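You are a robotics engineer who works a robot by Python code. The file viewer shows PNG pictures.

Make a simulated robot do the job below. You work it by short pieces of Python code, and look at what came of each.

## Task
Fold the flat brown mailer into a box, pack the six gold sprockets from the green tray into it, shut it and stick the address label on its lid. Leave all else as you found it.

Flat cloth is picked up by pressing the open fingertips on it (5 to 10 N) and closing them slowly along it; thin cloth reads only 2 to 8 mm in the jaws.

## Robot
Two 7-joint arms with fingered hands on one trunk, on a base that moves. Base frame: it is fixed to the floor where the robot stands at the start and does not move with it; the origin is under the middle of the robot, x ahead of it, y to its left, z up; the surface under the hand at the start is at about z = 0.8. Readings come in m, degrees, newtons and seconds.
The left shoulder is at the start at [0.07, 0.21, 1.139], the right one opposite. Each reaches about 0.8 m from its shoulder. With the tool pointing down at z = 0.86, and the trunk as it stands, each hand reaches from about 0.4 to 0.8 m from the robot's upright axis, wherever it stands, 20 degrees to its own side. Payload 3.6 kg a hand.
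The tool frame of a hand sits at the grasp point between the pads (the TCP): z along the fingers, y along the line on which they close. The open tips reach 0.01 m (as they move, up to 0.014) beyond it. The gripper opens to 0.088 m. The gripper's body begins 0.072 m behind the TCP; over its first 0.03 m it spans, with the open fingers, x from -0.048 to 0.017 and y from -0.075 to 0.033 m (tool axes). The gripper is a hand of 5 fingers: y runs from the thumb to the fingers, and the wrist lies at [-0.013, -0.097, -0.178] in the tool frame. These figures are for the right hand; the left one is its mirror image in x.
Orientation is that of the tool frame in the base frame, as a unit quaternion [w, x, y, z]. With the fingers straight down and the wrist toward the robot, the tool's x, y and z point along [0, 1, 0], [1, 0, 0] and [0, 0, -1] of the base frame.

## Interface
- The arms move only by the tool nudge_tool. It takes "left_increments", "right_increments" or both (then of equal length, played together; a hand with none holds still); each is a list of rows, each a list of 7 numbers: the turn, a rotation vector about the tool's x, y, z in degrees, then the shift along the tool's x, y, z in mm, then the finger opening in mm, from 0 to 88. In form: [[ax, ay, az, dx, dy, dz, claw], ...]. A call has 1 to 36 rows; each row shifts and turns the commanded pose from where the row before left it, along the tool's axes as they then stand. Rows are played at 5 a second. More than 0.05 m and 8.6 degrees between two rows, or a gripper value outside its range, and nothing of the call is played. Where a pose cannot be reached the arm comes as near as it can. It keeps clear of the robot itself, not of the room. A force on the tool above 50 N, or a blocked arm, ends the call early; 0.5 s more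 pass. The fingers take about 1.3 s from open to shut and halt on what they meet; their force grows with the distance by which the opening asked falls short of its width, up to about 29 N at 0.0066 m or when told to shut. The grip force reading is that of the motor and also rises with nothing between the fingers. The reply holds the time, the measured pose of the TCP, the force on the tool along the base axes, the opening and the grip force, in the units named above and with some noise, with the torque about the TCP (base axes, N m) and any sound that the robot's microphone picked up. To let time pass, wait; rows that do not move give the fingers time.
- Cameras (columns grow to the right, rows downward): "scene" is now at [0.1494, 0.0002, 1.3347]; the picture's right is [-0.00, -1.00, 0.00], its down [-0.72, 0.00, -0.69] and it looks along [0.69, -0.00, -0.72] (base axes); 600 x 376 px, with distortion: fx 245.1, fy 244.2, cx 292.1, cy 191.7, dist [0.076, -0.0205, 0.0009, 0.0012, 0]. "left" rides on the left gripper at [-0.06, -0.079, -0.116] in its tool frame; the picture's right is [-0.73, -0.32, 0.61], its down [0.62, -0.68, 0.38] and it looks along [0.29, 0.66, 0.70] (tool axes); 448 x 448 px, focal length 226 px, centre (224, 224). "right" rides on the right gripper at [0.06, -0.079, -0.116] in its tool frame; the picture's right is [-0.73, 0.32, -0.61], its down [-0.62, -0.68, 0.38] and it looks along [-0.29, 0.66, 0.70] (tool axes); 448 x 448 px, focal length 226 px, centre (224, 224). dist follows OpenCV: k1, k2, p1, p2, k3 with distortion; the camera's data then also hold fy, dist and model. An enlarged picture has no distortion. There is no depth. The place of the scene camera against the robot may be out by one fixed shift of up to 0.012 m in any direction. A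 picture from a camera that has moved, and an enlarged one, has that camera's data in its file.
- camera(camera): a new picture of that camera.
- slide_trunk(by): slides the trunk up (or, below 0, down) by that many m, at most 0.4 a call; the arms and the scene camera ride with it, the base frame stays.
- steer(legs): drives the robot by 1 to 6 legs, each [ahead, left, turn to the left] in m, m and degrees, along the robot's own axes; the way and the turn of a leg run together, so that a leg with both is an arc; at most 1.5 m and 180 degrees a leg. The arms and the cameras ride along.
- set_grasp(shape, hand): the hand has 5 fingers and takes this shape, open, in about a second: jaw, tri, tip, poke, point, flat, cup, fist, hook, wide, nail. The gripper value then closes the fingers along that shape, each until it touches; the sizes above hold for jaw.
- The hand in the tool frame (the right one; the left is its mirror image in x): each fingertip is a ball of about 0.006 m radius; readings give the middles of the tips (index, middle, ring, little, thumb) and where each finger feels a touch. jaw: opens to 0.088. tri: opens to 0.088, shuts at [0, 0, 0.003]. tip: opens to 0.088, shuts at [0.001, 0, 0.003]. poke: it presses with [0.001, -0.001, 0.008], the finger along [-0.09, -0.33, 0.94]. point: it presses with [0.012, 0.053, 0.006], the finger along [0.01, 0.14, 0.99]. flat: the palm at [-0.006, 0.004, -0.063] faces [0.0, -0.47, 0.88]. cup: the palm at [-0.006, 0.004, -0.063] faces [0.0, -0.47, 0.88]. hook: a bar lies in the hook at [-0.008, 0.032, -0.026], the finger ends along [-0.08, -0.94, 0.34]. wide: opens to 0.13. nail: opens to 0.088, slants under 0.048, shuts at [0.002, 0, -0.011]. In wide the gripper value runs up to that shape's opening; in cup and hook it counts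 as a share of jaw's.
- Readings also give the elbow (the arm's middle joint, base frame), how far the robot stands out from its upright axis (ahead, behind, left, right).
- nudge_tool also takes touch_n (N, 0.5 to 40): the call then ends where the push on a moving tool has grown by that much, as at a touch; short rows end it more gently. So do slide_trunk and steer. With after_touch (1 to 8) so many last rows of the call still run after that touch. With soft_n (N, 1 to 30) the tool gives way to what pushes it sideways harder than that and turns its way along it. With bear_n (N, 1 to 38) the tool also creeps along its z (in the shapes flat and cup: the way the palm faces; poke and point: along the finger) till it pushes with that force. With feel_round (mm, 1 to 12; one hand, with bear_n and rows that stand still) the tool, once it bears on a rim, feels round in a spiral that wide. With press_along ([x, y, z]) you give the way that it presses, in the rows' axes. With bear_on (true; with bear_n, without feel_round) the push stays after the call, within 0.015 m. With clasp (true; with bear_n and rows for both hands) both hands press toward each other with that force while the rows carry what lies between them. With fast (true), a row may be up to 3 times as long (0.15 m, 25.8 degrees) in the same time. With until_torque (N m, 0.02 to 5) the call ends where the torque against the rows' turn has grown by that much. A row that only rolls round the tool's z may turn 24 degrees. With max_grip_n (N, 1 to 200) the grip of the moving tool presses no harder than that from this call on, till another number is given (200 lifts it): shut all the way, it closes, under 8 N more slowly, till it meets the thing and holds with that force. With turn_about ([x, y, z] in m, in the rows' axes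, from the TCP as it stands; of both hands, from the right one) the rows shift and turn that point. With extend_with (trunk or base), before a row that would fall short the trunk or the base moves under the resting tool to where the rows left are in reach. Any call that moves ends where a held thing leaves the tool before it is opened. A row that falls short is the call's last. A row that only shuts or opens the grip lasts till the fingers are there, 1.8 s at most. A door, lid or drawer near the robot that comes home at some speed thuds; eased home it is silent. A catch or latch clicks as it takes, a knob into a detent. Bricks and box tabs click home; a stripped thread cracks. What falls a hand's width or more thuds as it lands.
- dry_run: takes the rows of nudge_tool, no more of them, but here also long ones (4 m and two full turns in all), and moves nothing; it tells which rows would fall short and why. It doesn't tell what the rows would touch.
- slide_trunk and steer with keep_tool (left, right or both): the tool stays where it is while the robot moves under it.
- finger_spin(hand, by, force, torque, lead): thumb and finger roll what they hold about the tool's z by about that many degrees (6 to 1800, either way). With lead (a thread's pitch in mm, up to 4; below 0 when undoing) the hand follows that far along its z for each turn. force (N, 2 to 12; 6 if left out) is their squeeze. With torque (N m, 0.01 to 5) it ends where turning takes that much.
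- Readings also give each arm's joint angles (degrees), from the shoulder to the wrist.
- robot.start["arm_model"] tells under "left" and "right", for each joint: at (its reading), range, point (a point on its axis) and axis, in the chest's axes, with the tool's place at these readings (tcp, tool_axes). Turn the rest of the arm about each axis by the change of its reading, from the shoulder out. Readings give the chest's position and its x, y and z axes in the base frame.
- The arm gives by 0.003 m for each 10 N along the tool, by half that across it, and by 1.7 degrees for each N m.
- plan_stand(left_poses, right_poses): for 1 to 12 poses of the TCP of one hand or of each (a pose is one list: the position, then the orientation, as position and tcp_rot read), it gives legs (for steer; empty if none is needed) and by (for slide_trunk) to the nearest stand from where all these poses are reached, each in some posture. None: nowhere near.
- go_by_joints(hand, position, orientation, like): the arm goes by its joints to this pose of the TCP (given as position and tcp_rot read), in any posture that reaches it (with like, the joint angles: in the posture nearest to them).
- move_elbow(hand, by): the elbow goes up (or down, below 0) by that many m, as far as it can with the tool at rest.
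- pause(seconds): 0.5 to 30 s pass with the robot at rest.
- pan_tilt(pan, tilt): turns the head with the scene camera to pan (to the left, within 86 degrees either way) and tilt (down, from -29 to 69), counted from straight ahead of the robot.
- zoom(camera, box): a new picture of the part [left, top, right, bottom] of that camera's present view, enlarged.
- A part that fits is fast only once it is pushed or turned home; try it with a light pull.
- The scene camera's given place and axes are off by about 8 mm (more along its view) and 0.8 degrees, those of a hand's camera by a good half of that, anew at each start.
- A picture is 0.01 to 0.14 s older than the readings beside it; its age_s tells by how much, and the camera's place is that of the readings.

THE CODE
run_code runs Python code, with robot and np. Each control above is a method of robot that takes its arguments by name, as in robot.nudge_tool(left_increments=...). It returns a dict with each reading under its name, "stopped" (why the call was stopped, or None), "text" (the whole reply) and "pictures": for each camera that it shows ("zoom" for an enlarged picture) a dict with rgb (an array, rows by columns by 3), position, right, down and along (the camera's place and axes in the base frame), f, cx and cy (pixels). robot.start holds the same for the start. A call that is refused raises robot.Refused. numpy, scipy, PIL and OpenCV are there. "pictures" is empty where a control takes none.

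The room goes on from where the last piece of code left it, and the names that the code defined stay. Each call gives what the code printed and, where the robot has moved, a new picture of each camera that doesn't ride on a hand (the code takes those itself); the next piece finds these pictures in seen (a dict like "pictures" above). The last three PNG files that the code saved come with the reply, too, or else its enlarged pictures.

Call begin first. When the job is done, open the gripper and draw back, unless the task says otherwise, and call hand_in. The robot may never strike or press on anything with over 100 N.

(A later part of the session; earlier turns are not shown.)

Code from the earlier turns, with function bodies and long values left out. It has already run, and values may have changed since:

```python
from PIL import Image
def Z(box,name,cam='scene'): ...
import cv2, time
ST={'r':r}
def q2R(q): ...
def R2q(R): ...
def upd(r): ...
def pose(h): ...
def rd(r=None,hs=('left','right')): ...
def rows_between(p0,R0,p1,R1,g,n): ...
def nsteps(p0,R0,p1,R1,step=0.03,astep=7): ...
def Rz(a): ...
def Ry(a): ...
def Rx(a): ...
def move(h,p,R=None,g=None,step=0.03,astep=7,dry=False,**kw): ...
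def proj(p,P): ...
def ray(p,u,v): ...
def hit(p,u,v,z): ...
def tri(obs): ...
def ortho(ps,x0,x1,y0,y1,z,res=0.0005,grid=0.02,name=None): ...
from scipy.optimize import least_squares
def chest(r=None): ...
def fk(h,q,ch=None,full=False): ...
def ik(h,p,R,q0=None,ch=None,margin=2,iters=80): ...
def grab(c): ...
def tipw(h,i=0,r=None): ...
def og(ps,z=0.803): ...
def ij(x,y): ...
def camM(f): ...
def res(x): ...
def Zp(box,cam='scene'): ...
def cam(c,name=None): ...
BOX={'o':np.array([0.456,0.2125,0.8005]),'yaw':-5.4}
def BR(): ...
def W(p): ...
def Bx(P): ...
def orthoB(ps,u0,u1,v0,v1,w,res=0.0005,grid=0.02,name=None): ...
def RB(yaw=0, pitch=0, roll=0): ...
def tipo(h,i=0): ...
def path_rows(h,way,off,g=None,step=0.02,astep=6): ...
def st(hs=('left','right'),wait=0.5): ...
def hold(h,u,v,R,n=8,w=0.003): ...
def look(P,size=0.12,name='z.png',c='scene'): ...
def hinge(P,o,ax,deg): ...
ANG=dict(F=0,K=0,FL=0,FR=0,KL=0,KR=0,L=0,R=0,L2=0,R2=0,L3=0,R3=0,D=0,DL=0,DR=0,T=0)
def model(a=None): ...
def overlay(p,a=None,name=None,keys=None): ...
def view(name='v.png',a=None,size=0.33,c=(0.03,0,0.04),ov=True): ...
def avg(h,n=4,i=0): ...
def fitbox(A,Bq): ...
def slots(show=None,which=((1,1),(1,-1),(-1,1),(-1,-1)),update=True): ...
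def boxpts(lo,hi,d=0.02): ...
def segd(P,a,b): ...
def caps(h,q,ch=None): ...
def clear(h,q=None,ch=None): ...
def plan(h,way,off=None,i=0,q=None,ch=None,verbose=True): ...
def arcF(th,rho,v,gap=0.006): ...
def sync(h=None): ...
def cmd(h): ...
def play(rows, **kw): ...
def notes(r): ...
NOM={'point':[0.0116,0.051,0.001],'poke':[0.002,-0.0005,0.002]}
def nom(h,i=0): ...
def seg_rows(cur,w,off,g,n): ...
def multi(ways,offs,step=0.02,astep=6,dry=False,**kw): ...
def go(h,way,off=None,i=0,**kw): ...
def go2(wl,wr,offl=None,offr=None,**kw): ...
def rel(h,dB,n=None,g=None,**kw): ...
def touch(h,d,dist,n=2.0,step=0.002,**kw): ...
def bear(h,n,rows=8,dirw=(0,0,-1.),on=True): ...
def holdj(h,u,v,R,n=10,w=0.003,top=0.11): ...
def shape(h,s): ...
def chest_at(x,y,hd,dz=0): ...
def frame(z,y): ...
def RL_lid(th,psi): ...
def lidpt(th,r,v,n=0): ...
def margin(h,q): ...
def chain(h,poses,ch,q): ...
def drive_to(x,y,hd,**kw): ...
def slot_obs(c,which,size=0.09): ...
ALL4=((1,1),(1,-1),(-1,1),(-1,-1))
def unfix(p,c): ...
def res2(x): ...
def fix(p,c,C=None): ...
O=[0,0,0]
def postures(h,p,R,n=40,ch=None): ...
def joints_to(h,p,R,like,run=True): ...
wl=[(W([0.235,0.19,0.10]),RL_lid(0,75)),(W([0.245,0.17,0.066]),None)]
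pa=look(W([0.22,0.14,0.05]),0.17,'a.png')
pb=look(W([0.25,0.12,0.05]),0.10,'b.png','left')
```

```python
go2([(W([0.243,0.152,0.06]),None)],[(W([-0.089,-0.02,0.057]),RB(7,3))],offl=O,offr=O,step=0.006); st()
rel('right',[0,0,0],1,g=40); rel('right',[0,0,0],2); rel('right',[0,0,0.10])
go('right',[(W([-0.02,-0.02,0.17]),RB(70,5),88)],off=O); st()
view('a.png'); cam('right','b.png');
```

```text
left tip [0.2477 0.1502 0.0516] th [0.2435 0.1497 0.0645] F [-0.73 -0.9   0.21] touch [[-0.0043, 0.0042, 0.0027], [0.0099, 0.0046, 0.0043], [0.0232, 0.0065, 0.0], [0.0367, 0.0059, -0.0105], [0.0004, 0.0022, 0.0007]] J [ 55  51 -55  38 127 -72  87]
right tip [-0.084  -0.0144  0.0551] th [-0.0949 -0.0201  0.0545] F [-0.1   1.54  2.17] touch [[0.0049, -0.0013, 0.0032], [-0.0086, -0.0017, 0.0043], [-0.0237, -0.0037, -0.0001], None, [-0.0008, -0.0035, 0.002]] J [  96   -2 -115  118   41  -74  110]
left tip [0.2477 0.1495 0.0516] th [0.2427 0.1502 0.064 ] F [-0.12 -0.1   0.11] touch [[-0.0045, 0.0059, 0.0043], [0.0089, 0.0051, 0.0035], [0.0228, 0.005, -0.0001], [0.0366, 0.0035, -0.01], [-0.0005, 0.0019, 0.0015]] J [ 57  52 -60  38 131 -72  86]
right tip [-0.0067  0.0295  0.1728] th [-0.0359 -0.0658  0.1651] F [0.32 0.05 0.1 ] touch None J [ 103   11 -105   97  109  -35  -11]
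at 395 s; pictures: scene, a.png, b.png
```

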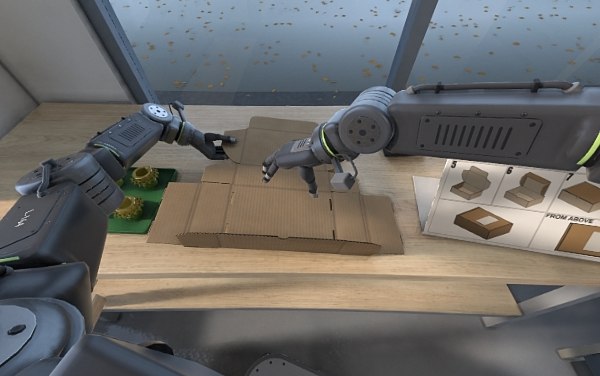

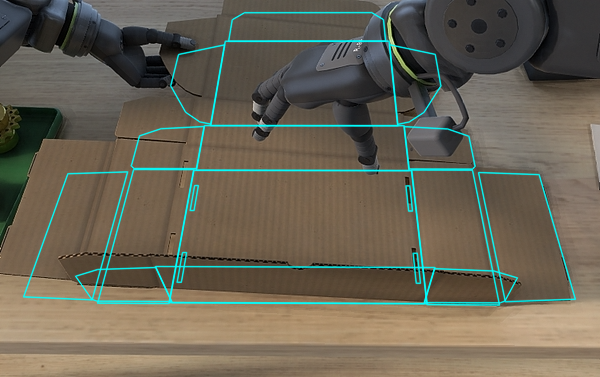

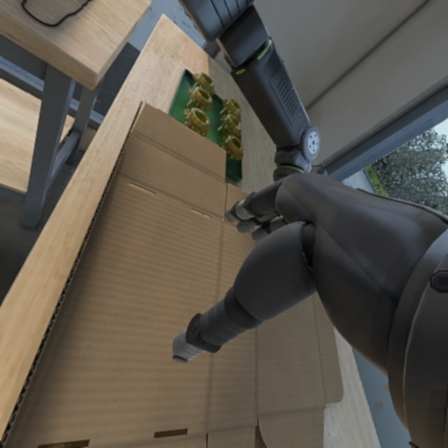

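```python
go2([(None,None),(W([0.236,0.152,0.058]),None)],[(W([-0.005,0.025,0.07]),RB(80,0)),(W([-0.005,0.025,0.016]),None)],offl=O,offr=O,step=0.007); st()
bear('right',16); st(wait=1)
rel('left',[0,0,0],2,g=8); st(['left'])
view('a.png'); SO=slot_obs('scene',ALL4[:2])+slot_obs('right',ALL4,0.06); cam('left','b.png');
```

```text
left tip [0.2405 0.1523 0.0509] th [0.2343 0.1505 0.0627] F [0.43 0.77 0.35] touch [None, [0.0108, 0.0045, 0.005], [0.0247, 0.0086, 0.0006], [0.0367, 0.0088, -0.0076], [-0.0003, -0.0019, 0.0022]] J [ 55  54 -60  43 132 -70  87]
right tip [-0.0008  0.0764  0.017 ] th [-0.0132 -0.0229  0.0173] F [ 0.16 -0.93  7.6 ] touch [None, [-0.0134, 0.0535, 0.0097], None, None, None] J [ 74  -1 -96  75  93 -47 -29]
left tip [0.2383 0.1502 0.0494] th [0.233  0.1481 0.0616] F [-4.05 -0.31 -0.91] touch [None, [0.0099, 0.0052, 0.0046], [0.0247, 0.0092, 0.0018], [0.0378, 0.0105, -0.0085], [0.0001, -0.0016, 0.0022]] J [ 54  54 -60  44 132 -69  86]
right tip [-0.0001  0.0765  0.0091] th [-0.0129 -0.0227  0.008 ] F [ 2.62 -1.52 13.29] touch [None, [-0.0073, 0.0526, 0.0094], None, None, [0.0006, -0.0499, 0.007]] J [ 72  -1 -96  74  92 -46 -30]
left tip [0.2388 0.1514 0.0502] th [0.2336 0.1485 0.0637] F [ 0.8   0.45 -2.04] touch [[-0.0034, 0.0, 0.003], None, None, [0.0365, 0.0113, -0.009], [-0.0008, -0.0019, 0.0014]] J [ 54  54 -59  44 132 -69  86]
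scene (1, 1) 0.89 [-4.7  1.5]; 
right (-1, 1) 0.87 [-5.5  2. ];
at 410 s; pictures: scene, a.png, b.png
```

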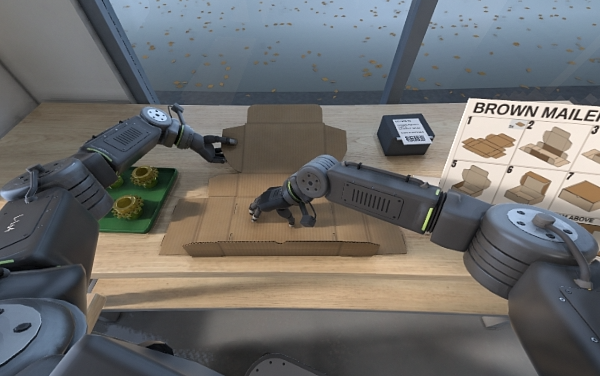

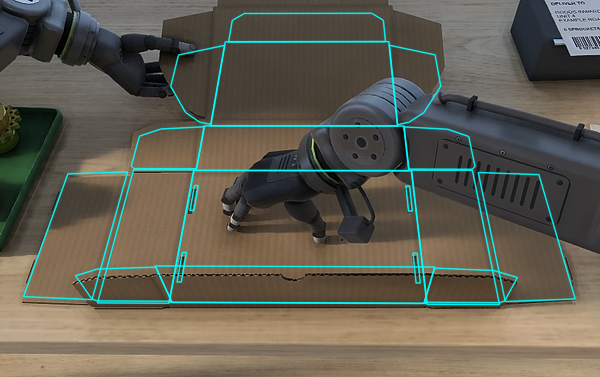

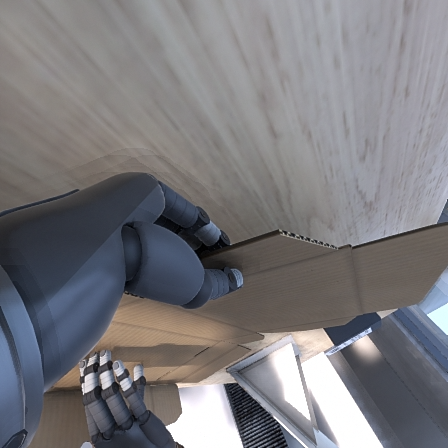

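```python
BOX['o']=W([-0.005,0.0017,0])
wl=[(lidpt(t,0.166,0.150),RL_lid(t-5,80+t/10),14) for t in (25,35,45)]
plan('left',wl+[(lidpt(t,0.166,0.150),RL_lid(t-5,80+t/10),14) for t in (60,80)],off=O)
go('left',wl,off=O,step=0.008,astep=3); st()
go('left',[(lidpt(t,0.166,0.150),RL_lid(t-5,80+t/10),14) for t in (55,65,78)],off=O,step=0.008,astep=3); st(); print(clear('left'))
view('a.png',dict(K=78),c=(0.03,0,0.1)); cam('left','b.png');
```

```text
left [0.235 0.15  0.072] err 0.000 [ 46  59 -53  55 135 -56  71] (0.023, 'palm', 'table')
left [0.22  0.15  0.097] err 0.000 [ 40  66 -49  67 138 -48  64] (0.038, 'palm', 'table')
left [0.202 0.15  0.119] err 0.000 [ 32  71 -44  77 144 -40  54] (0.059, 'palm', 'table')
left [0.167 0.15  0.145] err 0.000 [ 13  78 -30  90 161 -30  29] (0.074, 'fore', 'tray')
left [0.113 0.15  0.165] err 0.000 [-26  69  13 103 161 -26   6] (0.068, 'fore', 'tray')
left tip [0.2095 0.149  0.1159] th [0.1933 0.1484 0.1258] F [ 0.94  0.   -1.79] touch [[-0.0048, 0.0031, 0.0026], None, None, None, None] J [ 30  71 -42  79 143 -39  55]
right tip [0.0051 0.0756 0.0098] th [-0.0068 -0.0201  0.0095] F [ 2.05 -0.01 15.72] touch [None, [-0.0079, 0.053, 0.0094], None, None, [0.0014, -0.0492, 0.0064]] J [ 72  -1 -95  74  93 -46 -30]
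left tip [0.1263 0.1458 0.1667] th [0.1066 0.1459 0.1684] F [ 1.65  0.17 -1.27] touch [[-0.0045, 0.0044, 0.0019], None, None, None, None] J [-22  64  14 103 143 -29  23]
right tip [0.0048 0.0761 0.0092] th [-0.0073 -0.0203  0.0089] F [ 2.17  0.93 16.07] touch [None, [-0.0084, 0.0517, 0.009], None, None, [0.0027, -0.0515, 0.0069]] J [ 73  -2 -95  74  93 -46 -30]
[(0.072, 'fore', 'tray'), (0.082, 'wrist', 'tray'), (0.11, 'palm', 'tray')]
at 421 s; pictures: scene, a.png, b.png
```

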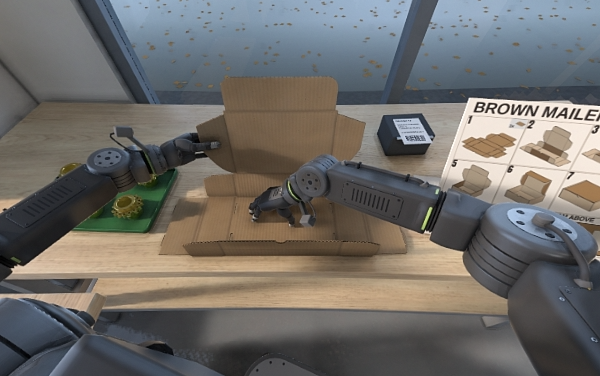

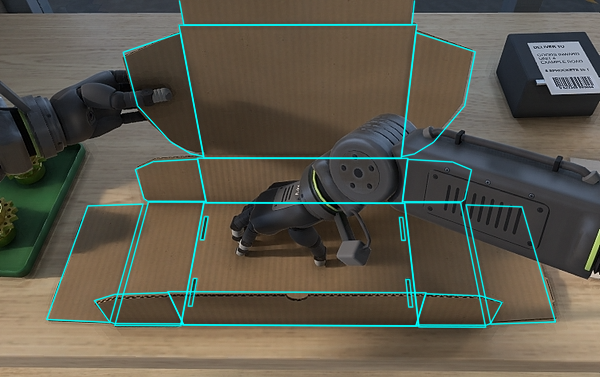

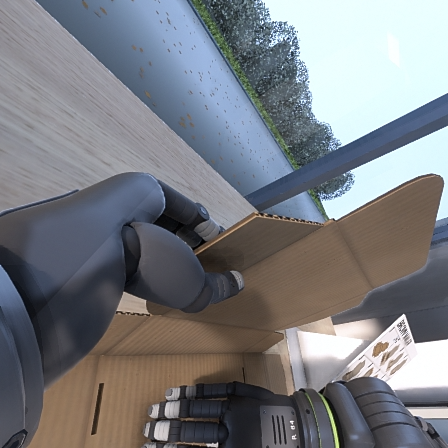

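```python
go('left',[(lidpt(t,0.166,0.150),RL_lid(t-5,80+t/10),14) for t in (65,55,47)],off=O,step=0.008,astep=3); st(['left'])
sync('right'); rel('right',[0,0,0.02],3)
wr=[(W([-0.01,-0.05,0.12]),RB(60)),(W([-0.005,-0.235,0.12]),RB(12)),(W([-0.005,-0.235,0.015]),None)]
plan('right',wr,off=O); go('right',wr[:2],off=O); print(clear('right'))
holdj('right',-0.005,-0.235,RB(12),16,top=None); st(); print(clear('right'))
view('a.png',dict(K=47),c=(0.03,0,0.1))
```

```text
left tip [0.2045 0.1502 0.1198] th [0.1885 0.1495 0.1304] F [ 0.22 -0.25  0.05] touch None J [ 19  67 -24  80 132 -43  59]
right [-0.01 -0.05  0.12] err 0.000 [ 83  15 -90  99  80 -53   5] (0.097, 'palm', 'table')
right [-0.005 -0.235  0.12 ] err 0.000 [ 83  40 -90 114  56 -62  51] (0.092, 'palm', 'card')
right [-0.005 -0.235  0.015] err 0.000 [ 72  38 -96 108  42 -53  54] (0.063, 'palm', 'table')
[(0.093, 'palm', 'card'), (0.122, 'wrist', 'card'), (0.169, 'palm', 'table')]
left tip [0.2065 0.1494 0.121 ] th [0.1896 0.1489 0.1313] F [-0.02  0.07 -0.54] touch None J [ 20  67 -24  79 132 -43  59]
right tip [ 0.0431 -0.2224  0.0096] th [-0.0529 -0.2487  0.0091] F [-5.15 -2.88 17.24] touch [None, [-0.0062, 0.0506, 0.0093], None, None, None] J [ 72  38 -96 108  39 -54  54]
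[(0.06, 'palm', 'table'), (0.067, 'palm', 'card'), (0.079, 'wrist', 'card')]
at 436 s; pictures: scene, a.png
```

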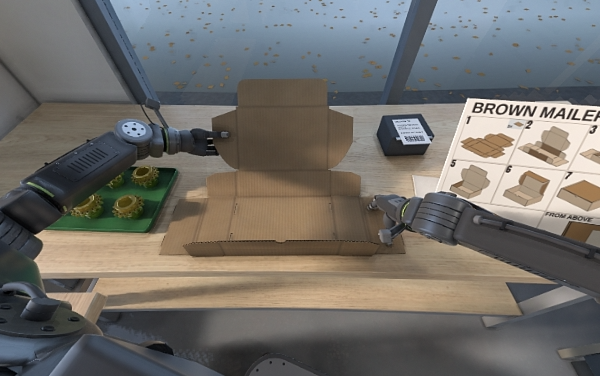

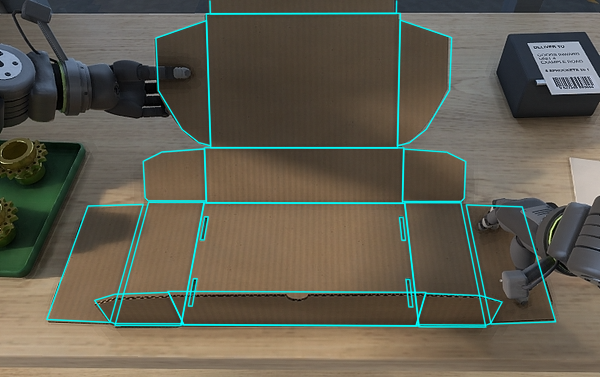

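```python
sync('right'); p,R=cmd('right'); go('right',[(p+[0,0,0.001],RB(12,-1.5))],off=O); bear('right',16); st(['right'])
def roll_for(t): return min(t-5,85+(t-90)*0.33)
def lidway(ts,r=0.166,v=0.150): return [(lidpt(t,r,v),RL_lid(roll_for(t),min(90,80+t/10)),14 if t<95 else 26) for t in ts]
plan('left',lidway((60,80,100,120,135)),off=O)
go('left',lidway((60,70,80,90,100)),off=O,step=0.008,astep=3); st()
view('a.png',dict(K=100),c=(0.03,0,0.1))
go('left',lidway((110,118,126)),off=O,step=0.008,astep=3); st(); print(clear('left'))
view('b.png',dict(K=120,D=8),c=(0.0,0,0.1)); cam('right','c.png');
```

```text
right tip [ 0.0427 -0.2229  0.0097] th [-0.0531 -0.2495  0.0138] F [-5.9  -2.36 15.5 ] touch [None, [-0.0079, 0.0527, 0.0091], None, None, None] J [ 73  37 -96 107  45 -54  52]
left [0.167 0.15  0.145] err 0.000 [  4  70 -11  89 139 -35  44] (0.075, 'fore', 'tray')
left [0.113 0.15  0.165] err 0.000 [-21  62  14 102 142 -30  21] (0.068, 'fore', 'tray')
left [0.056 0.15  0.165] err 0.000 [-31  49  26 112 138 -33   8] (0.059, 'fore', 'tray')
left [0.002 0.15  0.145] err 0.000 [-37  36  31 117 137 -39  -3] (0.057, 'upper', 'bench')
left [-0.033  0.15   0.119] err 0.000 [-38  27  31 116 137 -46 -13] (0.035, 'fore', 'bench')
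left tip [0.0735 0.1482 0.1676] th [0.0347 0.1481 0.1639] F [1.1  0.76 0.01] touch [[-0.0055, 0.0139, 0.0038], None, None, None, None] J [-30  45  28 113 131 -36  13]
right tip [ 0.0458 -0.2214  0.0085] th [-0.0501 -0.248   0.0121] F [ 1.59 -1.27 15.35] touch [None, [-0.0079, 0.0531, 0.0091], None, None, None] J [ 73  37 -96 106  44 -53  52]
left tip [0.0041 0.1475 0.1438] th [-0.0334  0.1483  0.1335] F [1.   0.11 1.05] touch [None, [0.0099, 0.0141, 0.0042], [0.0247, 0.0152, 0.0024], None, None] J [-36  29  32 118 132 -44  -4]
right tip [ 0.0457 -0.2211  0.0089] th [-0.0501 -0.2481  0.0124] F [ 2.57 -0.48 15.35] touch [None, [-0.0072, 0.052, 0.0091], None, None, None] J [ 73  37 -96 106  45 -53  52]
[(0.04, 'upper', 'bench'), (0.051, 'fore', 'bench'), (0.062, 'fore', 'table')]
at 449 s; pictures: scene, a.png, b.png, c.png
```

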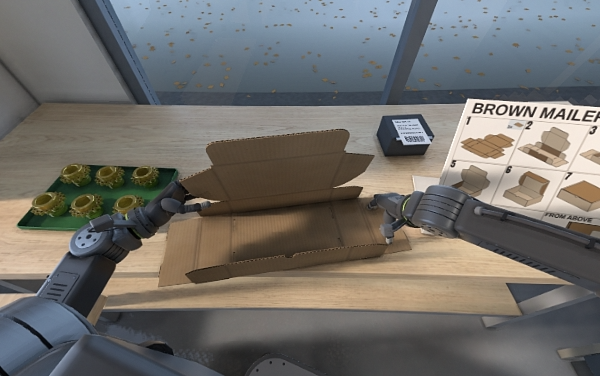

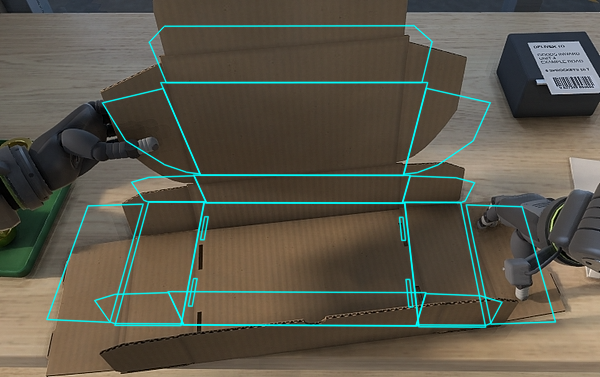

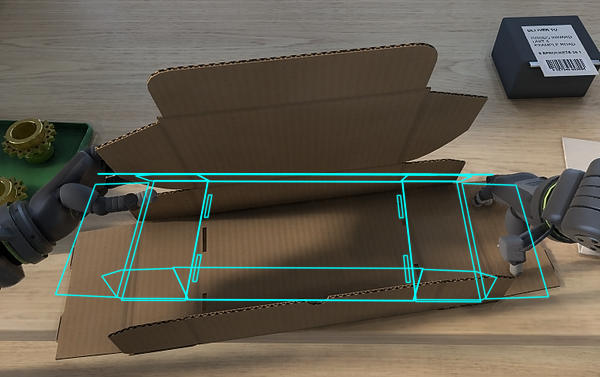

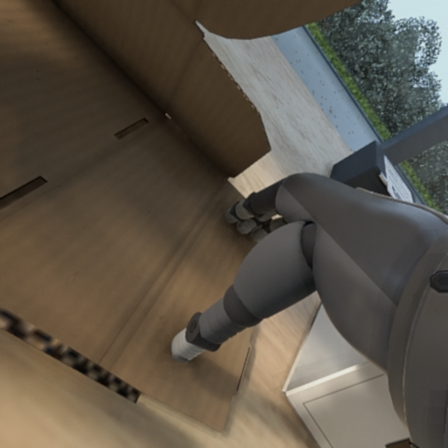

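```python
go('left',[(W([0.025,0.15,0.16]),RL_lid(85,90),20),(W([0.06,0.15,0.163]),RL_lid(75,88),12),(W([0.09,0.15,0.156]),RL_lid(68,86),8),(W([0.15,0.15,0.153]),RL_lid(65,86),8)],off=O,step=0.008,astep=3); st()
view('a.png',dict(K=68),c=(0.03,0,0.1))
```

```text
left tip [0.1573 0.1476 0.154 ] th [0.1404 0.1479 0.1567] F [-0.05  0.06 -0.51] touch [[-0.0064, 0.0029, 0.004], None, None, None, [0.0009, -0.002, 0.0013]] J [ -9  64   3  95 137 -33  34]
right tip [ 0.0446 -0.2208  0.0096] th [-0.0512 -0.2478  0.0134] F [ 0.06 -0.77 15.1 ] touch [None, [-0.0075, 0.0522, 0.0083], None, None, None] J [ 73  37 -96 106  45 -54  52]
at 455 s; pictures: scene, a.png
```

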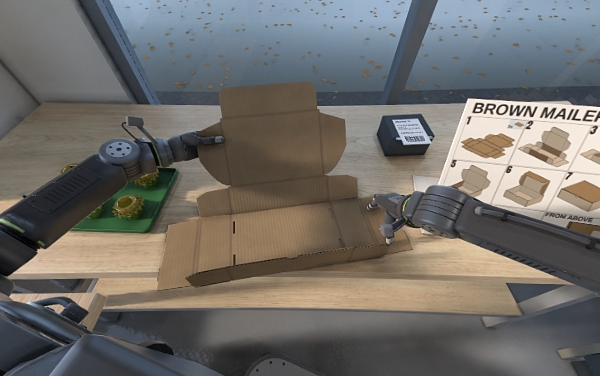

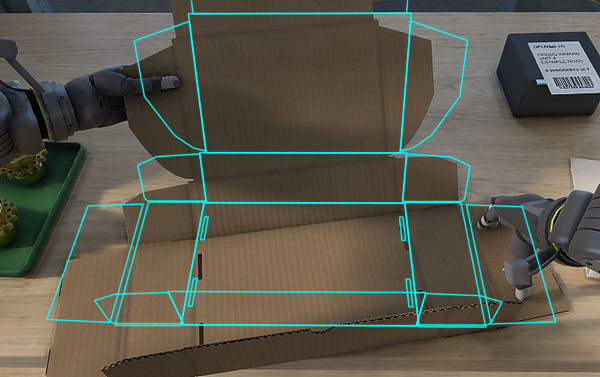

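```python
OLD=dict(BOX)
piv=np.array([0.045,-0.225,0]); BOX['o']=W(piv-Rz(9)@piv); BOX['yaw']+=9
sync('right'); rel('right',[0,0,0.02],3); rel('right',[-0.03,0,0.11])
shape('right','point')
slots(which=((1,1),(1,-1),(-1,1)))
wr=[(W([-0.16,0.0,0.12]),RB(25,25)),(W([-0.125,0.112,0.03]),RB(20,32)),(W([-0.11,0.112,0.013]),None)]
plan('right',wr); go('right',wr,dry=True)
view('a.png',dict(K=50),c=(0.03,0,0.1))
```

```text
(1, 1) 0.94 [3.  0.7]; (1, -1) 0.75 [1.5 0.3]; (-1, 1) 0.57 [2.8 1.2]; 
BOX {'o': array([0.3782, 0.1993, 0.8005]), 'yaw': np.float64(8.404484864651225)} shift [2.3 0.8] -0.34 resid 0.3
right [-0.16  0.    0.12] err 0.067 [-36 -12 -30 142  18 -66 -47] (0.117, 'palm', 'table')
right [-0.125  0.112  0.03 ] err 0.041 [-55 -17 -40 125  18 -31 -66] (0.099, 'palm', 'table')
right [-0.11   0.112  0.013] err 0.000 [-51 -18 -38 120  20 -30 -66] (0.078, 'palm', 'table')
right hand would fall short: row 8, 9, 10, 11, 12, 13, 14 (row 8: joint 4 at its end (1 is at the shoulder); short by 0.018 m and 2.0 degrees; another posture of the arm reaches the last pose; with extend_with the robot looks for a place from which the rows are in reach) 24
at 460 s; pictures: scene, a.png
```

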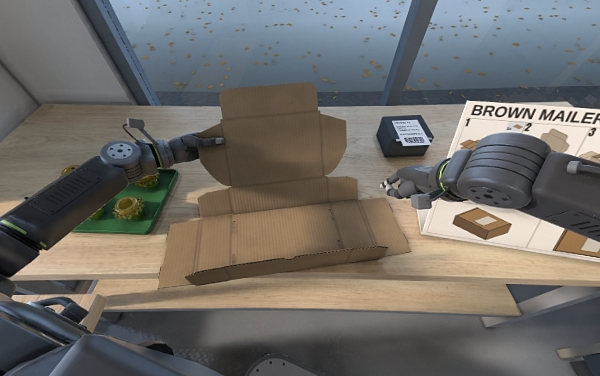

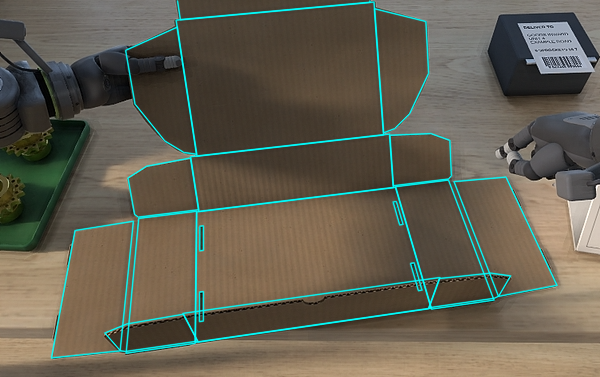

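```python
NOW=dict(BOX); TGT={'o':np.array([0.415,0.205,0.8005]),'yaw':0.0}
def Rp_(pos,R,h='right',sh='point'): return (pos-R@(np.array(NOM[sh])*[1 if h=='right' else -1,1,1]),R)
a1=[Rp_(W([-0.16,0.0,0.12]),RB(30,20)),Rp_(W([-0.125,0.112,0.03]),RB(28,30)),Rp_(W([-0.10,0.112,0.013]),RB(28,30))]
BOX.update(TGT); a1.append(Rp_(W([-0.093,0.112,0.013]),RB(33,30))); a2=[w[:2] for w in lidway((60,80,100,120,135))]; BOX.update(NOW)
for hd in (-20,-10,0):
  for x in (-0.08,-0.12,-0.15):
    for dz in (0,0.06):
        ch=chest_at(x,0.19,hd,dz); a=chain('left',[cmd('left')]+a2,ch,np.array(ST['r']['left_joint angles'])); b=chain('right',a1,ch,np.array(ST['r']['right_joint angles']))
        print(hd,x,dz,'L %.3f'%a[0],a[1],'R %.3f'%b[0],b[1],np.round(b[2][-1]))
Image.new('RGB',(8,8)).save('n.png')
```

```text
-20 -0.08 0 L 0.000 (0.035, 'fore', 'bench') R 0.055 (0.033, 'palm', 'table') [ 20.   7. -79. 107. -18. -47.  43.]
-20 -0.08 0.06 L 0.000 (0.039, 'fore', 'table') R 0.022 (0.033, 'palm', 'table') [ 27.   8. -90.  96. -28. -42.  63.]
-20 -0.12 0 L 0.000 (0.035, 'fore', 'bench') R 0.023 (0.033, 'palm', 'table') [ 40.   5. -92. 100. -15. -48.  64.]
-20 -0.12 0.06 L 0.000 (0.039, 'fore', 'table') R 0.000 (0.033, 'palm', 'table') [ 38.   4. -96.  90. -26. -41.  74.]
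-20 -0.15 0 L 0.000 (0.034, 'fore', 'bench') R 0.000 (0.033, 'palm', 'table') [ 47.   3. -95.  95. -13. -45.  70.]
-20 -0.15 0.06 L 0.000 (0.039, 'fore', 'table') R 0.000 (0.033, 'palm', 'table') [ 39.   2. -93.  84. -23. -36.  72.]
-10 -0.08 0 L 0.000 (0.03, 'upper', 'bench') R 0.085 (0.033, 'palm', 'table') [  2.   7. -60. 113. -19. -45.  26.]
-10 -0.08 0.06 L 0.000 (0.039, 'fore', 'table') R 0.047 (0.033, 'palm', 'table') [ 17.  14. -78. 102. -32. -42.  58.]
-10 -0.12 0 L 0.000 (0.027, 'upper', 'bench') R 0.054 (0.033, 'palm', 'table') [ 24.  12. -75. 107. -18. -49.  50.]
-10 -0.12 0.06 L 0.000 (0.039, 'fore', 'table') R 0.022 (0.033, 'palm', 'table') [ 33.  13. -89.  96. -29. -45.  73.]
-10 -0.15 0 L 0.000 (0.027, 'upper', 'bench') R 0.030 (0.033, 'palm', 'table') [ 41.  13. -88. 102. -16. -50.  68.]
-10 -0.15 0.06 L 0.000 (0.039, 'fore', 'table') R 0.001 (0.033, 'palm', 'table') [ 40.  11. -94.  91. -26. -44.  80.]
0 -0.08 0 L 0.000 (0.02, 'upper', 'bench') R 0.113 (0.033, 'palm', 'table') [-13.   2. -44. 118. -19. -41.  12.]
0 -0.08 0.06 L 0.000 (0.039, 'fore', 'table') R 0.068 (0.033, 'palm', 'table') [  2.  16. -61. 108. -35. -40.  50.]
0 -0.12 0 L 0.000 (0.019, 'upper', 'bench') R 0.085 (0.033, 'palm', 'table') [  8.  14. -57. 113. -21. -47.  38.]
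0 -0.12 0.06 L 0.000 (0.039, 'fore', 'table') R 0.047 (0.033, 'palm', 'table') [ 20.  20. -74. 103. -32. -45.  65.]
0 -0.15 0 L 0.007 (0.02, 'upper', 'bench') R 0.062 (0.033, 'palm', 'table') [ 23.  18. -67. 109. -19. -50.  52.]
0 -0.15 0.06 L 0.097 (-0.022, 'fore', 'tray') R 0.029 (0.033, 'palm', 'table') [ 34.  20. -85.  99. -30. -47.  78.]
at 460 s; pictures: n.png
```

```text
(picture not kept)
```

```python
drive_to(-0.13,0.19,-20,keep_tool='both')
r=upd(robot.slide_trunk(by=0.05,keep_tool='both')); notes(r); sync(); st()
wr=[(W([-0.16,0.0,0.13]),RB(30,20)),(W([-0.13,0.112,0.04]),RB(28,30)),(W([-0.105,0.112,0.015]),None)]
go('right',wr,dry=True,step=0.03)
view('a.png',dict(K=50),c=(0.03,0,0.1))
```

```text
chest [-0.1306, 0.1897, 1.1431] [-0.1343, 0.1936, -19.6]
left tip [0.2107 0.1261 0.1525] th [0.1955 0.1292 0.155 ] F [ 0.58 -0.25  0.2 ] touch [[-0.0057, 0.0032, 0.0033], None, None, None, [0.0011, -0.0029, 0.0016]] J [ 20  51 -13  66 131 -46  27]
right tip [ 0.0152 -0.2142  0.1308] th [-0.0066 -0.2122  0.1557] F [-0.44 -0.15  0.02] touch None J [ 80  32 -89  97  60 -59  40]
every row is in reach 17
at 464 s; pictures: scene, a.png
```

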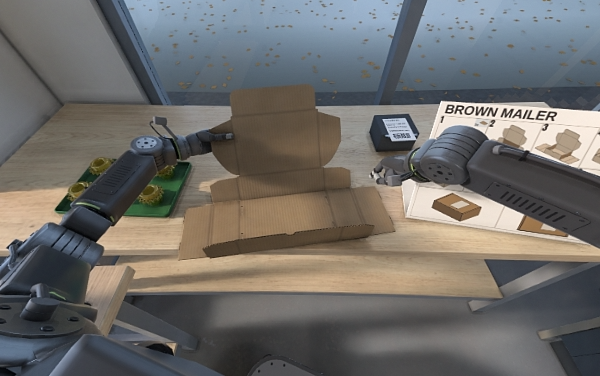

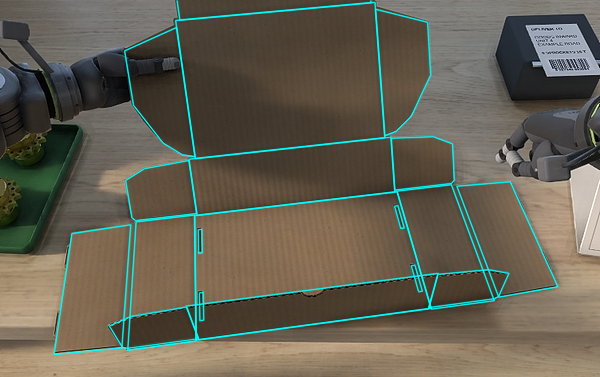

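```python
go('right',wr); st(['right'])
BOX.update(TGT)
go('right',[(W([-0.0935,0.112,0.015]),RB(33,30))],step=0.004); st()
slots(which=((1,1),(1,-1)))
view('a.png',dict(K=65),c=(0.03,0,0.1))
```

```text
right tip [-0.1065  0.1097  0.0123] th [-0.1362  0.0979  0.0213] F [-0.11  0.15  0.28] touch None J [ 34  14 -96 104 -26 -43  68]
left tip [0.1556 0.1496 0.152 ] th [0.1354 0.1494 0.1567] F [0.59 0.41 0.29] touch None J [ 20  51 -13  66 131 -46  26]
right tip [-0.0938  0.1116  0.0168] th [-0.1236  0.0961  0.0226] F [-0.83 -0.01 -0.21] touch [[0.0079, 0.057, 0.0041], None, None, None, None] J [ 37   4 -93  90 -23 -40  70]
(1, 1) 0.85 [0.3 9.2]; (1, -1) 0.48 [12.7  8.5];
at 475 s; pictures: scene, a.png
```

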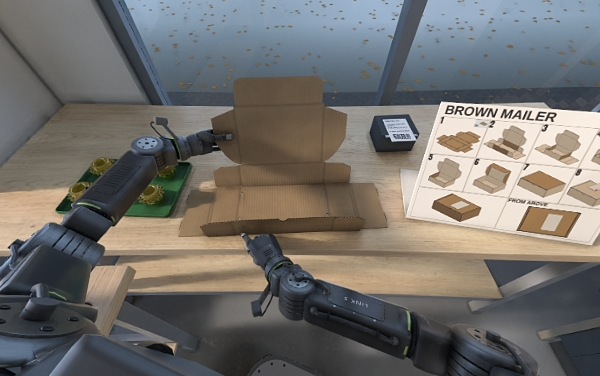

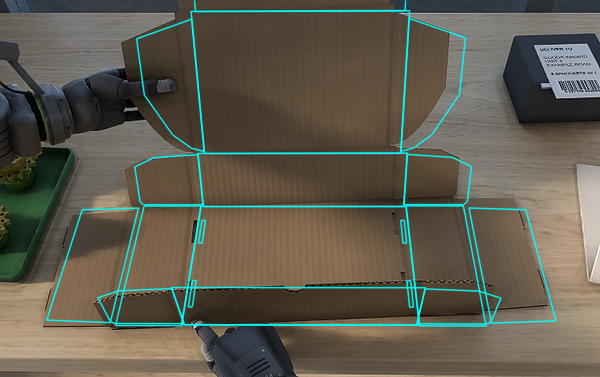

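```python
BOX['o']=W([0.008,0.009,0]); BOX['yaw']+=3.3
slots(which=((1,1),(1,-1)))
go('left',lidway((70,80,90,100),v=0.145),off=O,step=0.008,astep=3); st()
view('a.png',dict(K=95,D=6),c=(0.0,0,0.1))
go('left',lidway((110,120),v=0.145),off=O,step=0.008,astep=3); st(); print(clear('left'))
view('b.png',dict(K=114,D=8),c=(0.0,0,0.1)); cam('right','c.png');
```

```text
(1, 1) 0.93 [-0.8 -2. ]; (1, -1) 0.57 [-2.5 -3. ]; left tip [0.0744 0.142  0.1694] th [0.0354 0.1417 0.1656] F [1.59 0.13 0.18] touch [None, None, [0.0244, 0.0147, -0.0001], None, None] J [ -9  44  12  91 132 -38   4]
right tip [-0.0951  0.1093  0.0171] th [-0.1268  0.0945  0.0228] F [-1.26  0.23  0.19] touch [[0.0095, 0.058, 0.0045], None, None, None, None] J [ 37   4 -93  90 -23 -40  70]
left tip [0.0207 0.1431 0.1536] th [-0.0177  0.1428  0.1454] F [ 0.92 -0.25  1.23] touch [None, None, None, [0.0369, 0.018, -0.0095], None] J [-18  35  20  98 133 -41  -8]
right tip [-0.0967  0.1109  0.0152] th [-0.1265  0.0954  0.0224] F [-1.26 -0.26 -0.13] touch [[0.0091, 0.0577, 0.0051], None, None, None, None] J [ 37   4 -93  90 -23 -40  70]
[(0.074, 'fore', 'bench'), (0.076, 'fore', 'table'), (0.076, 'fore', 'tray')]
at 481 s; pictures: scene, a.png, b.png, c.png
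```

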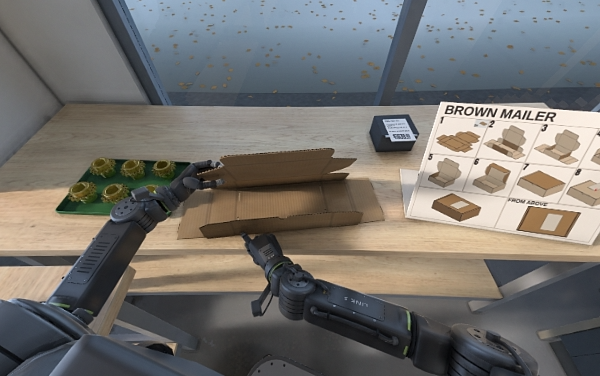

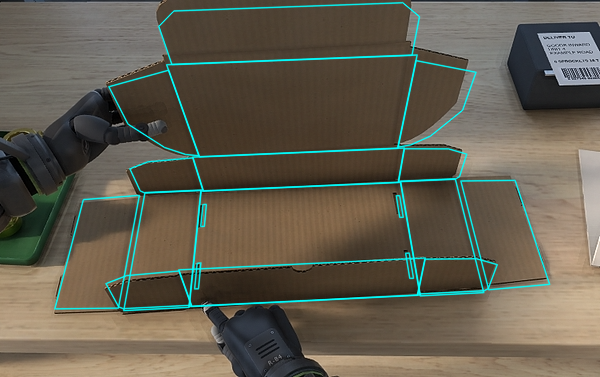

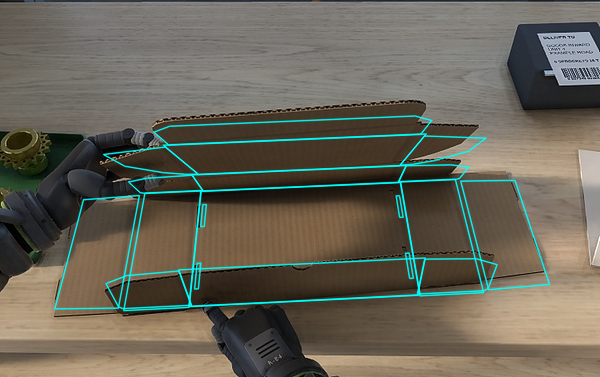

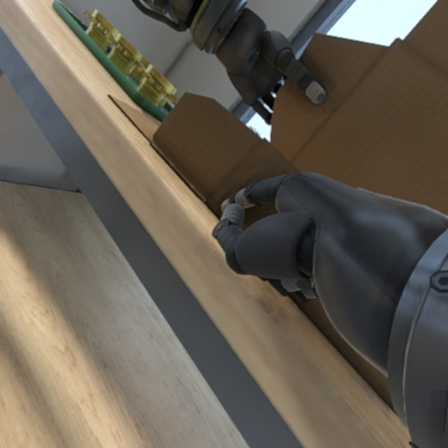

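```python
go('left',lidway((127,134),v=0.145),off=O,step=0.008,astep=3); st(wait=1.5); print(clear('left'))
view('a.png',dict(K=127,D=4),c=(0.0,0,0.1))
w=lidway((120,110,100,92,86),v=0.145); w=[(a,b,40) for a,b,c in w]
go('left',w,off=O,step=0.008,astep=3); st(wait=1)
slots(which=((1,1),(1,-1)))
view('b.png',dict(K=90,D=0),c=(0.0,0,0.1)); cam('left','c.png');
```

```text
left tip [-0.0132  0.1417  0.1308] th [-0.0511  0.1423  0.1193] F [1.51 0.75 2.43] touch [None, None, None, [0.0388, 0.018, -0.0106], [-0.0062, -0.0256, -0.0398]] J [-21  28  22  97 134 -47 -18]
right tip [-0.0958  0.109   0.0166] th [-0.1266  0.0953  0.0223] F [-1.54 -0.08 -0.07] touch [[0.0091, 0.0581, 0.0041], None, None, None, None] J [ 37   4 -93  90 -23 -40  70]
[(0.043, 'fore', 'bench'), (0.043, 'fore', 'table'), (0.053, 'wrist', 'table')]
left tip [0.124  0.1414 0.1687] th [0.0704 0.1418 0.1726] F [-0.12  0.15  0.13] touch None J [  1  48   4  83 132 -39  12]
right tip [-0.0947  0.1106  0.0165] th [-0.1262  0.0955  0.0221] F [ 0.04 -0.12  0.14] touch None J [ 37   4 -93  90 -23 -40  70]
(1, 1) 0.84 [-0.5  7. ]; (1, -1) 0.58 [8.8 6.5];
at 490 s; pictures: scene, a.png, b.png, c.png
```

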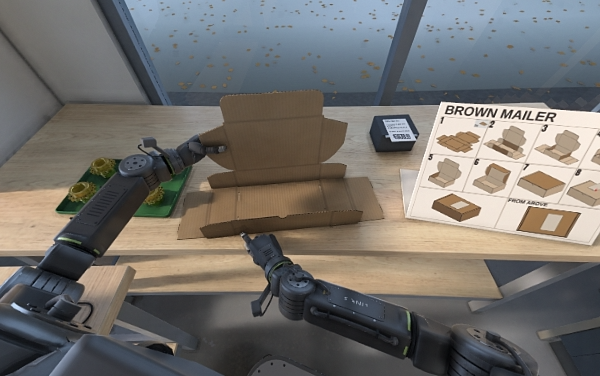

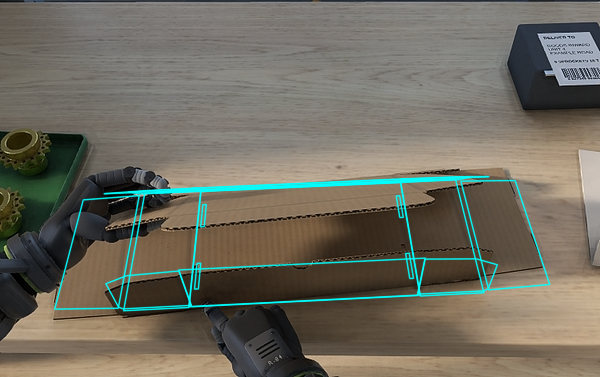

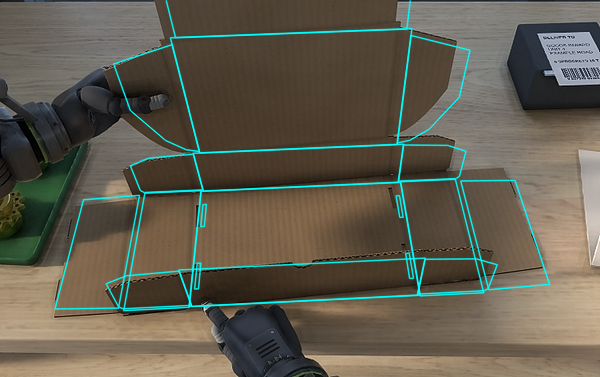

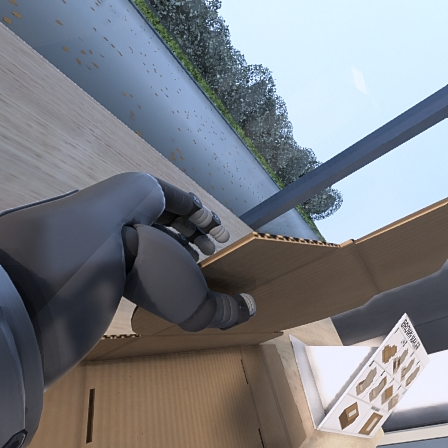

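```python
rel('left',[0,0.09,0],8); rel('right',[-0.03,0,0.02],3)
go('right',[(W([-0.16,0.05,0.12]),RB(30,20)),(W([-0.10,-0.25,0.16]),RB(25,10))])
import inspect
def slots(show=None,which=ALL4,cams=('scene',),thr=0.5):
    A=[];Bq=[]
    for c in cams:
      for su,sv in which:
        cpt=np.array([su*0.0445,sv*0.1245,0.002]); f=cam(c); uv=proj(f,W(cpt)); H,Wd=f['rgb'].shape[:2]
        if not(20<uv[0]<Wd-20 and 20<uv[1]<H-20): continue
        p=look(W(cpt),0.09 if c=='scene' else 0.06,None,c)
        o=orthoB(p,cpt[0]-0.036,cpt[0]+0.036,cpt[1]-0.018,cpt[1]+0.018,0.002,0.00025,grid=0)
        g=o[...,0].astype(np.float32); g[g==0]=np.median(g); g=np.log(cv2.GaussianBlur(g,(0,0),1)+10)
        T=np.ones((140+24,18+24),np.float32); T[12:-12,12:-12]=0
        cc=cv2.matchTemplate(g,T,cv2.TM_CCOEFF_NORMED); k=np.unravel_index(cc.argmax(),cc.shape)
        m=np.array([cpt[0]+0.036-(k[0]+T.shape[0]/2)*0.00025,cpt[1]+0.018-(k[1]+T.shape[1]/2)*0.00025])
        print(c,(su,sv),round(float(cc.max()),2),np.round((m-cpt[:2])*1000,1),end='; ')
        if cc.max()>thr: A.append(cpt[:2]); Bq.append(m)
    if len(A)>=2: fitbox(A,Bq)
slots(which=ALL4[:2]); slots(which=ALL4[:2])
ANG['K']=90
view('a.png',size=0.2,c=(0,0.13,0.05)); view('b.png',size=0.2,c=(0,-0.13,0.05)); cam('right','c.png');
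```

```text
scene (1, 1) 0.84 [-0.5  7.2]; scene (1, -1) 0.41 [-15.5  -1.5]; scene (1, 1) 0.84 [-0.3  7.2]; scene (1, -1) 0.41 [-15.5  -1.5];
at 498 s; pictures: scene, a.png, b.png, c.png
```

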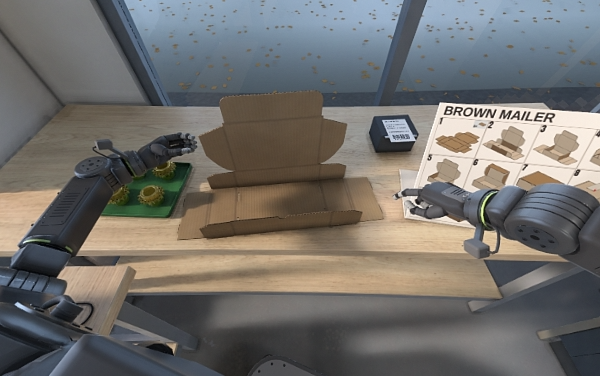

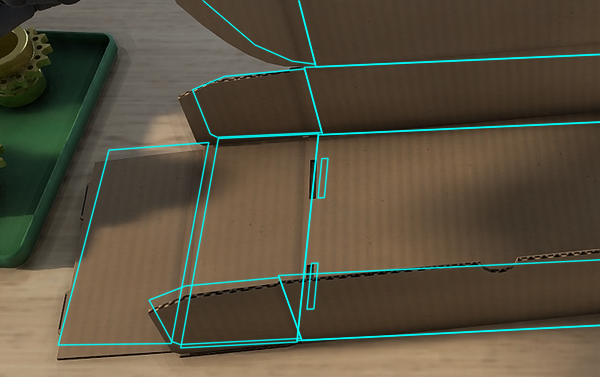

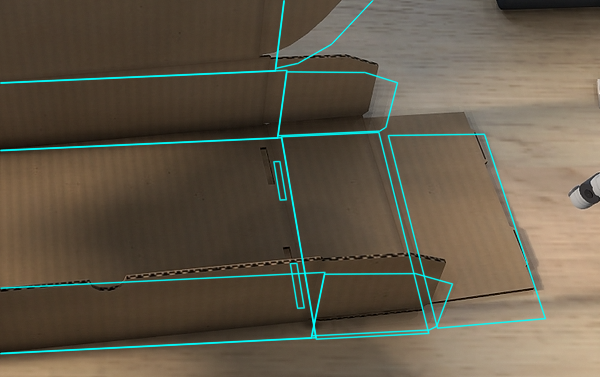

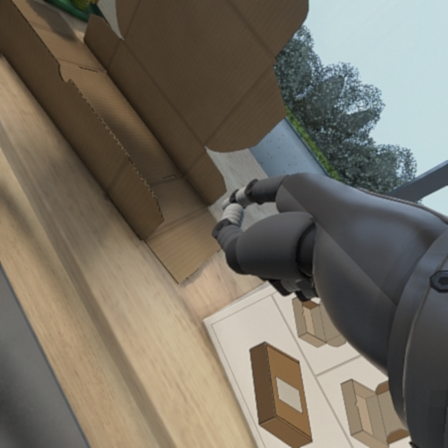

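```python
PV={}
def view(name='v.png',a=None,size=0.33,c=(0.03,0,0.04),ov=True,cm='scene',keys=None):
    p=look(W(c),size,None,cm); PV[name[:-4]]=p
    if ov: overlay(p,a,name,keys)
    else: Image.fromarray(p['rgb']).save(name)
    return p
def fitpts(clicks,free=(),pose_free=True,apply=True):
    B0=dict(BOX); A0=dict(ANG)
    def setx(x):
        if pose_free: BOX['o']=B0['o']+np.array([x[0],x[1],0])/1000; BOX['yaw']=B0['yaw']+x[2]
        for k,n in enumerate(free): ANG[n]=A0[n]+x[3+k]
    def f(x):
        setx(x); m=model(); return np.r_[np.concatenate([proj(PV[n],W(m[k][i]))-[u,v] for n,k,i,u,v in clicks]),x*0.003]
    s=least_squares(f,np.zeros(3+len(free)),loss='soft_l1',f_scale=2); setx(s.x)
    print('BOX',BOX,'d',np.round(s.x[:3],1),{n:round(float(ANG[n]),1) for n in free},'res px',np.round(np.linalg.norm(f(s.x)[:2*len(clicks)].reshape(-1,2),axis=1),1))
    if not apply: BOX.update(B0); ANG.update(A0)
view('a.png',size=0.2,c=(0,0.13,0.05)); view('b.png',size=0.2,c=(0,-0.13,0.05))
fitpts([('a','L3',3,58,359),('a','L3',2,95,163),('a','F',2,269,285),('a','KL',3,179,97),('a','K',2,301,68),('b','R3',3,535,289),('b','R3',2,464,112),('b','F',3,322,256),('b','K',3,270,55),('b','FR',3,446,262),('b','KR',3,378,64)],['F','K'])
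view('a.png',size=0.33,c=(0,0,0.13))
```

```text
BOX {'o': array([0.4286, 0.2185, 0.8005]), 'yaw': np.float64(6.672761357713826)} d [5.6 4.5 3.4] {'F': 89.2, 'K': 89.0} res px [ 2.6  1.5 10.3  1.5 10.6  0.4  0.5  2.   0.6  1.   0.6]
at 498 s; pictures: b.png, a.png
```

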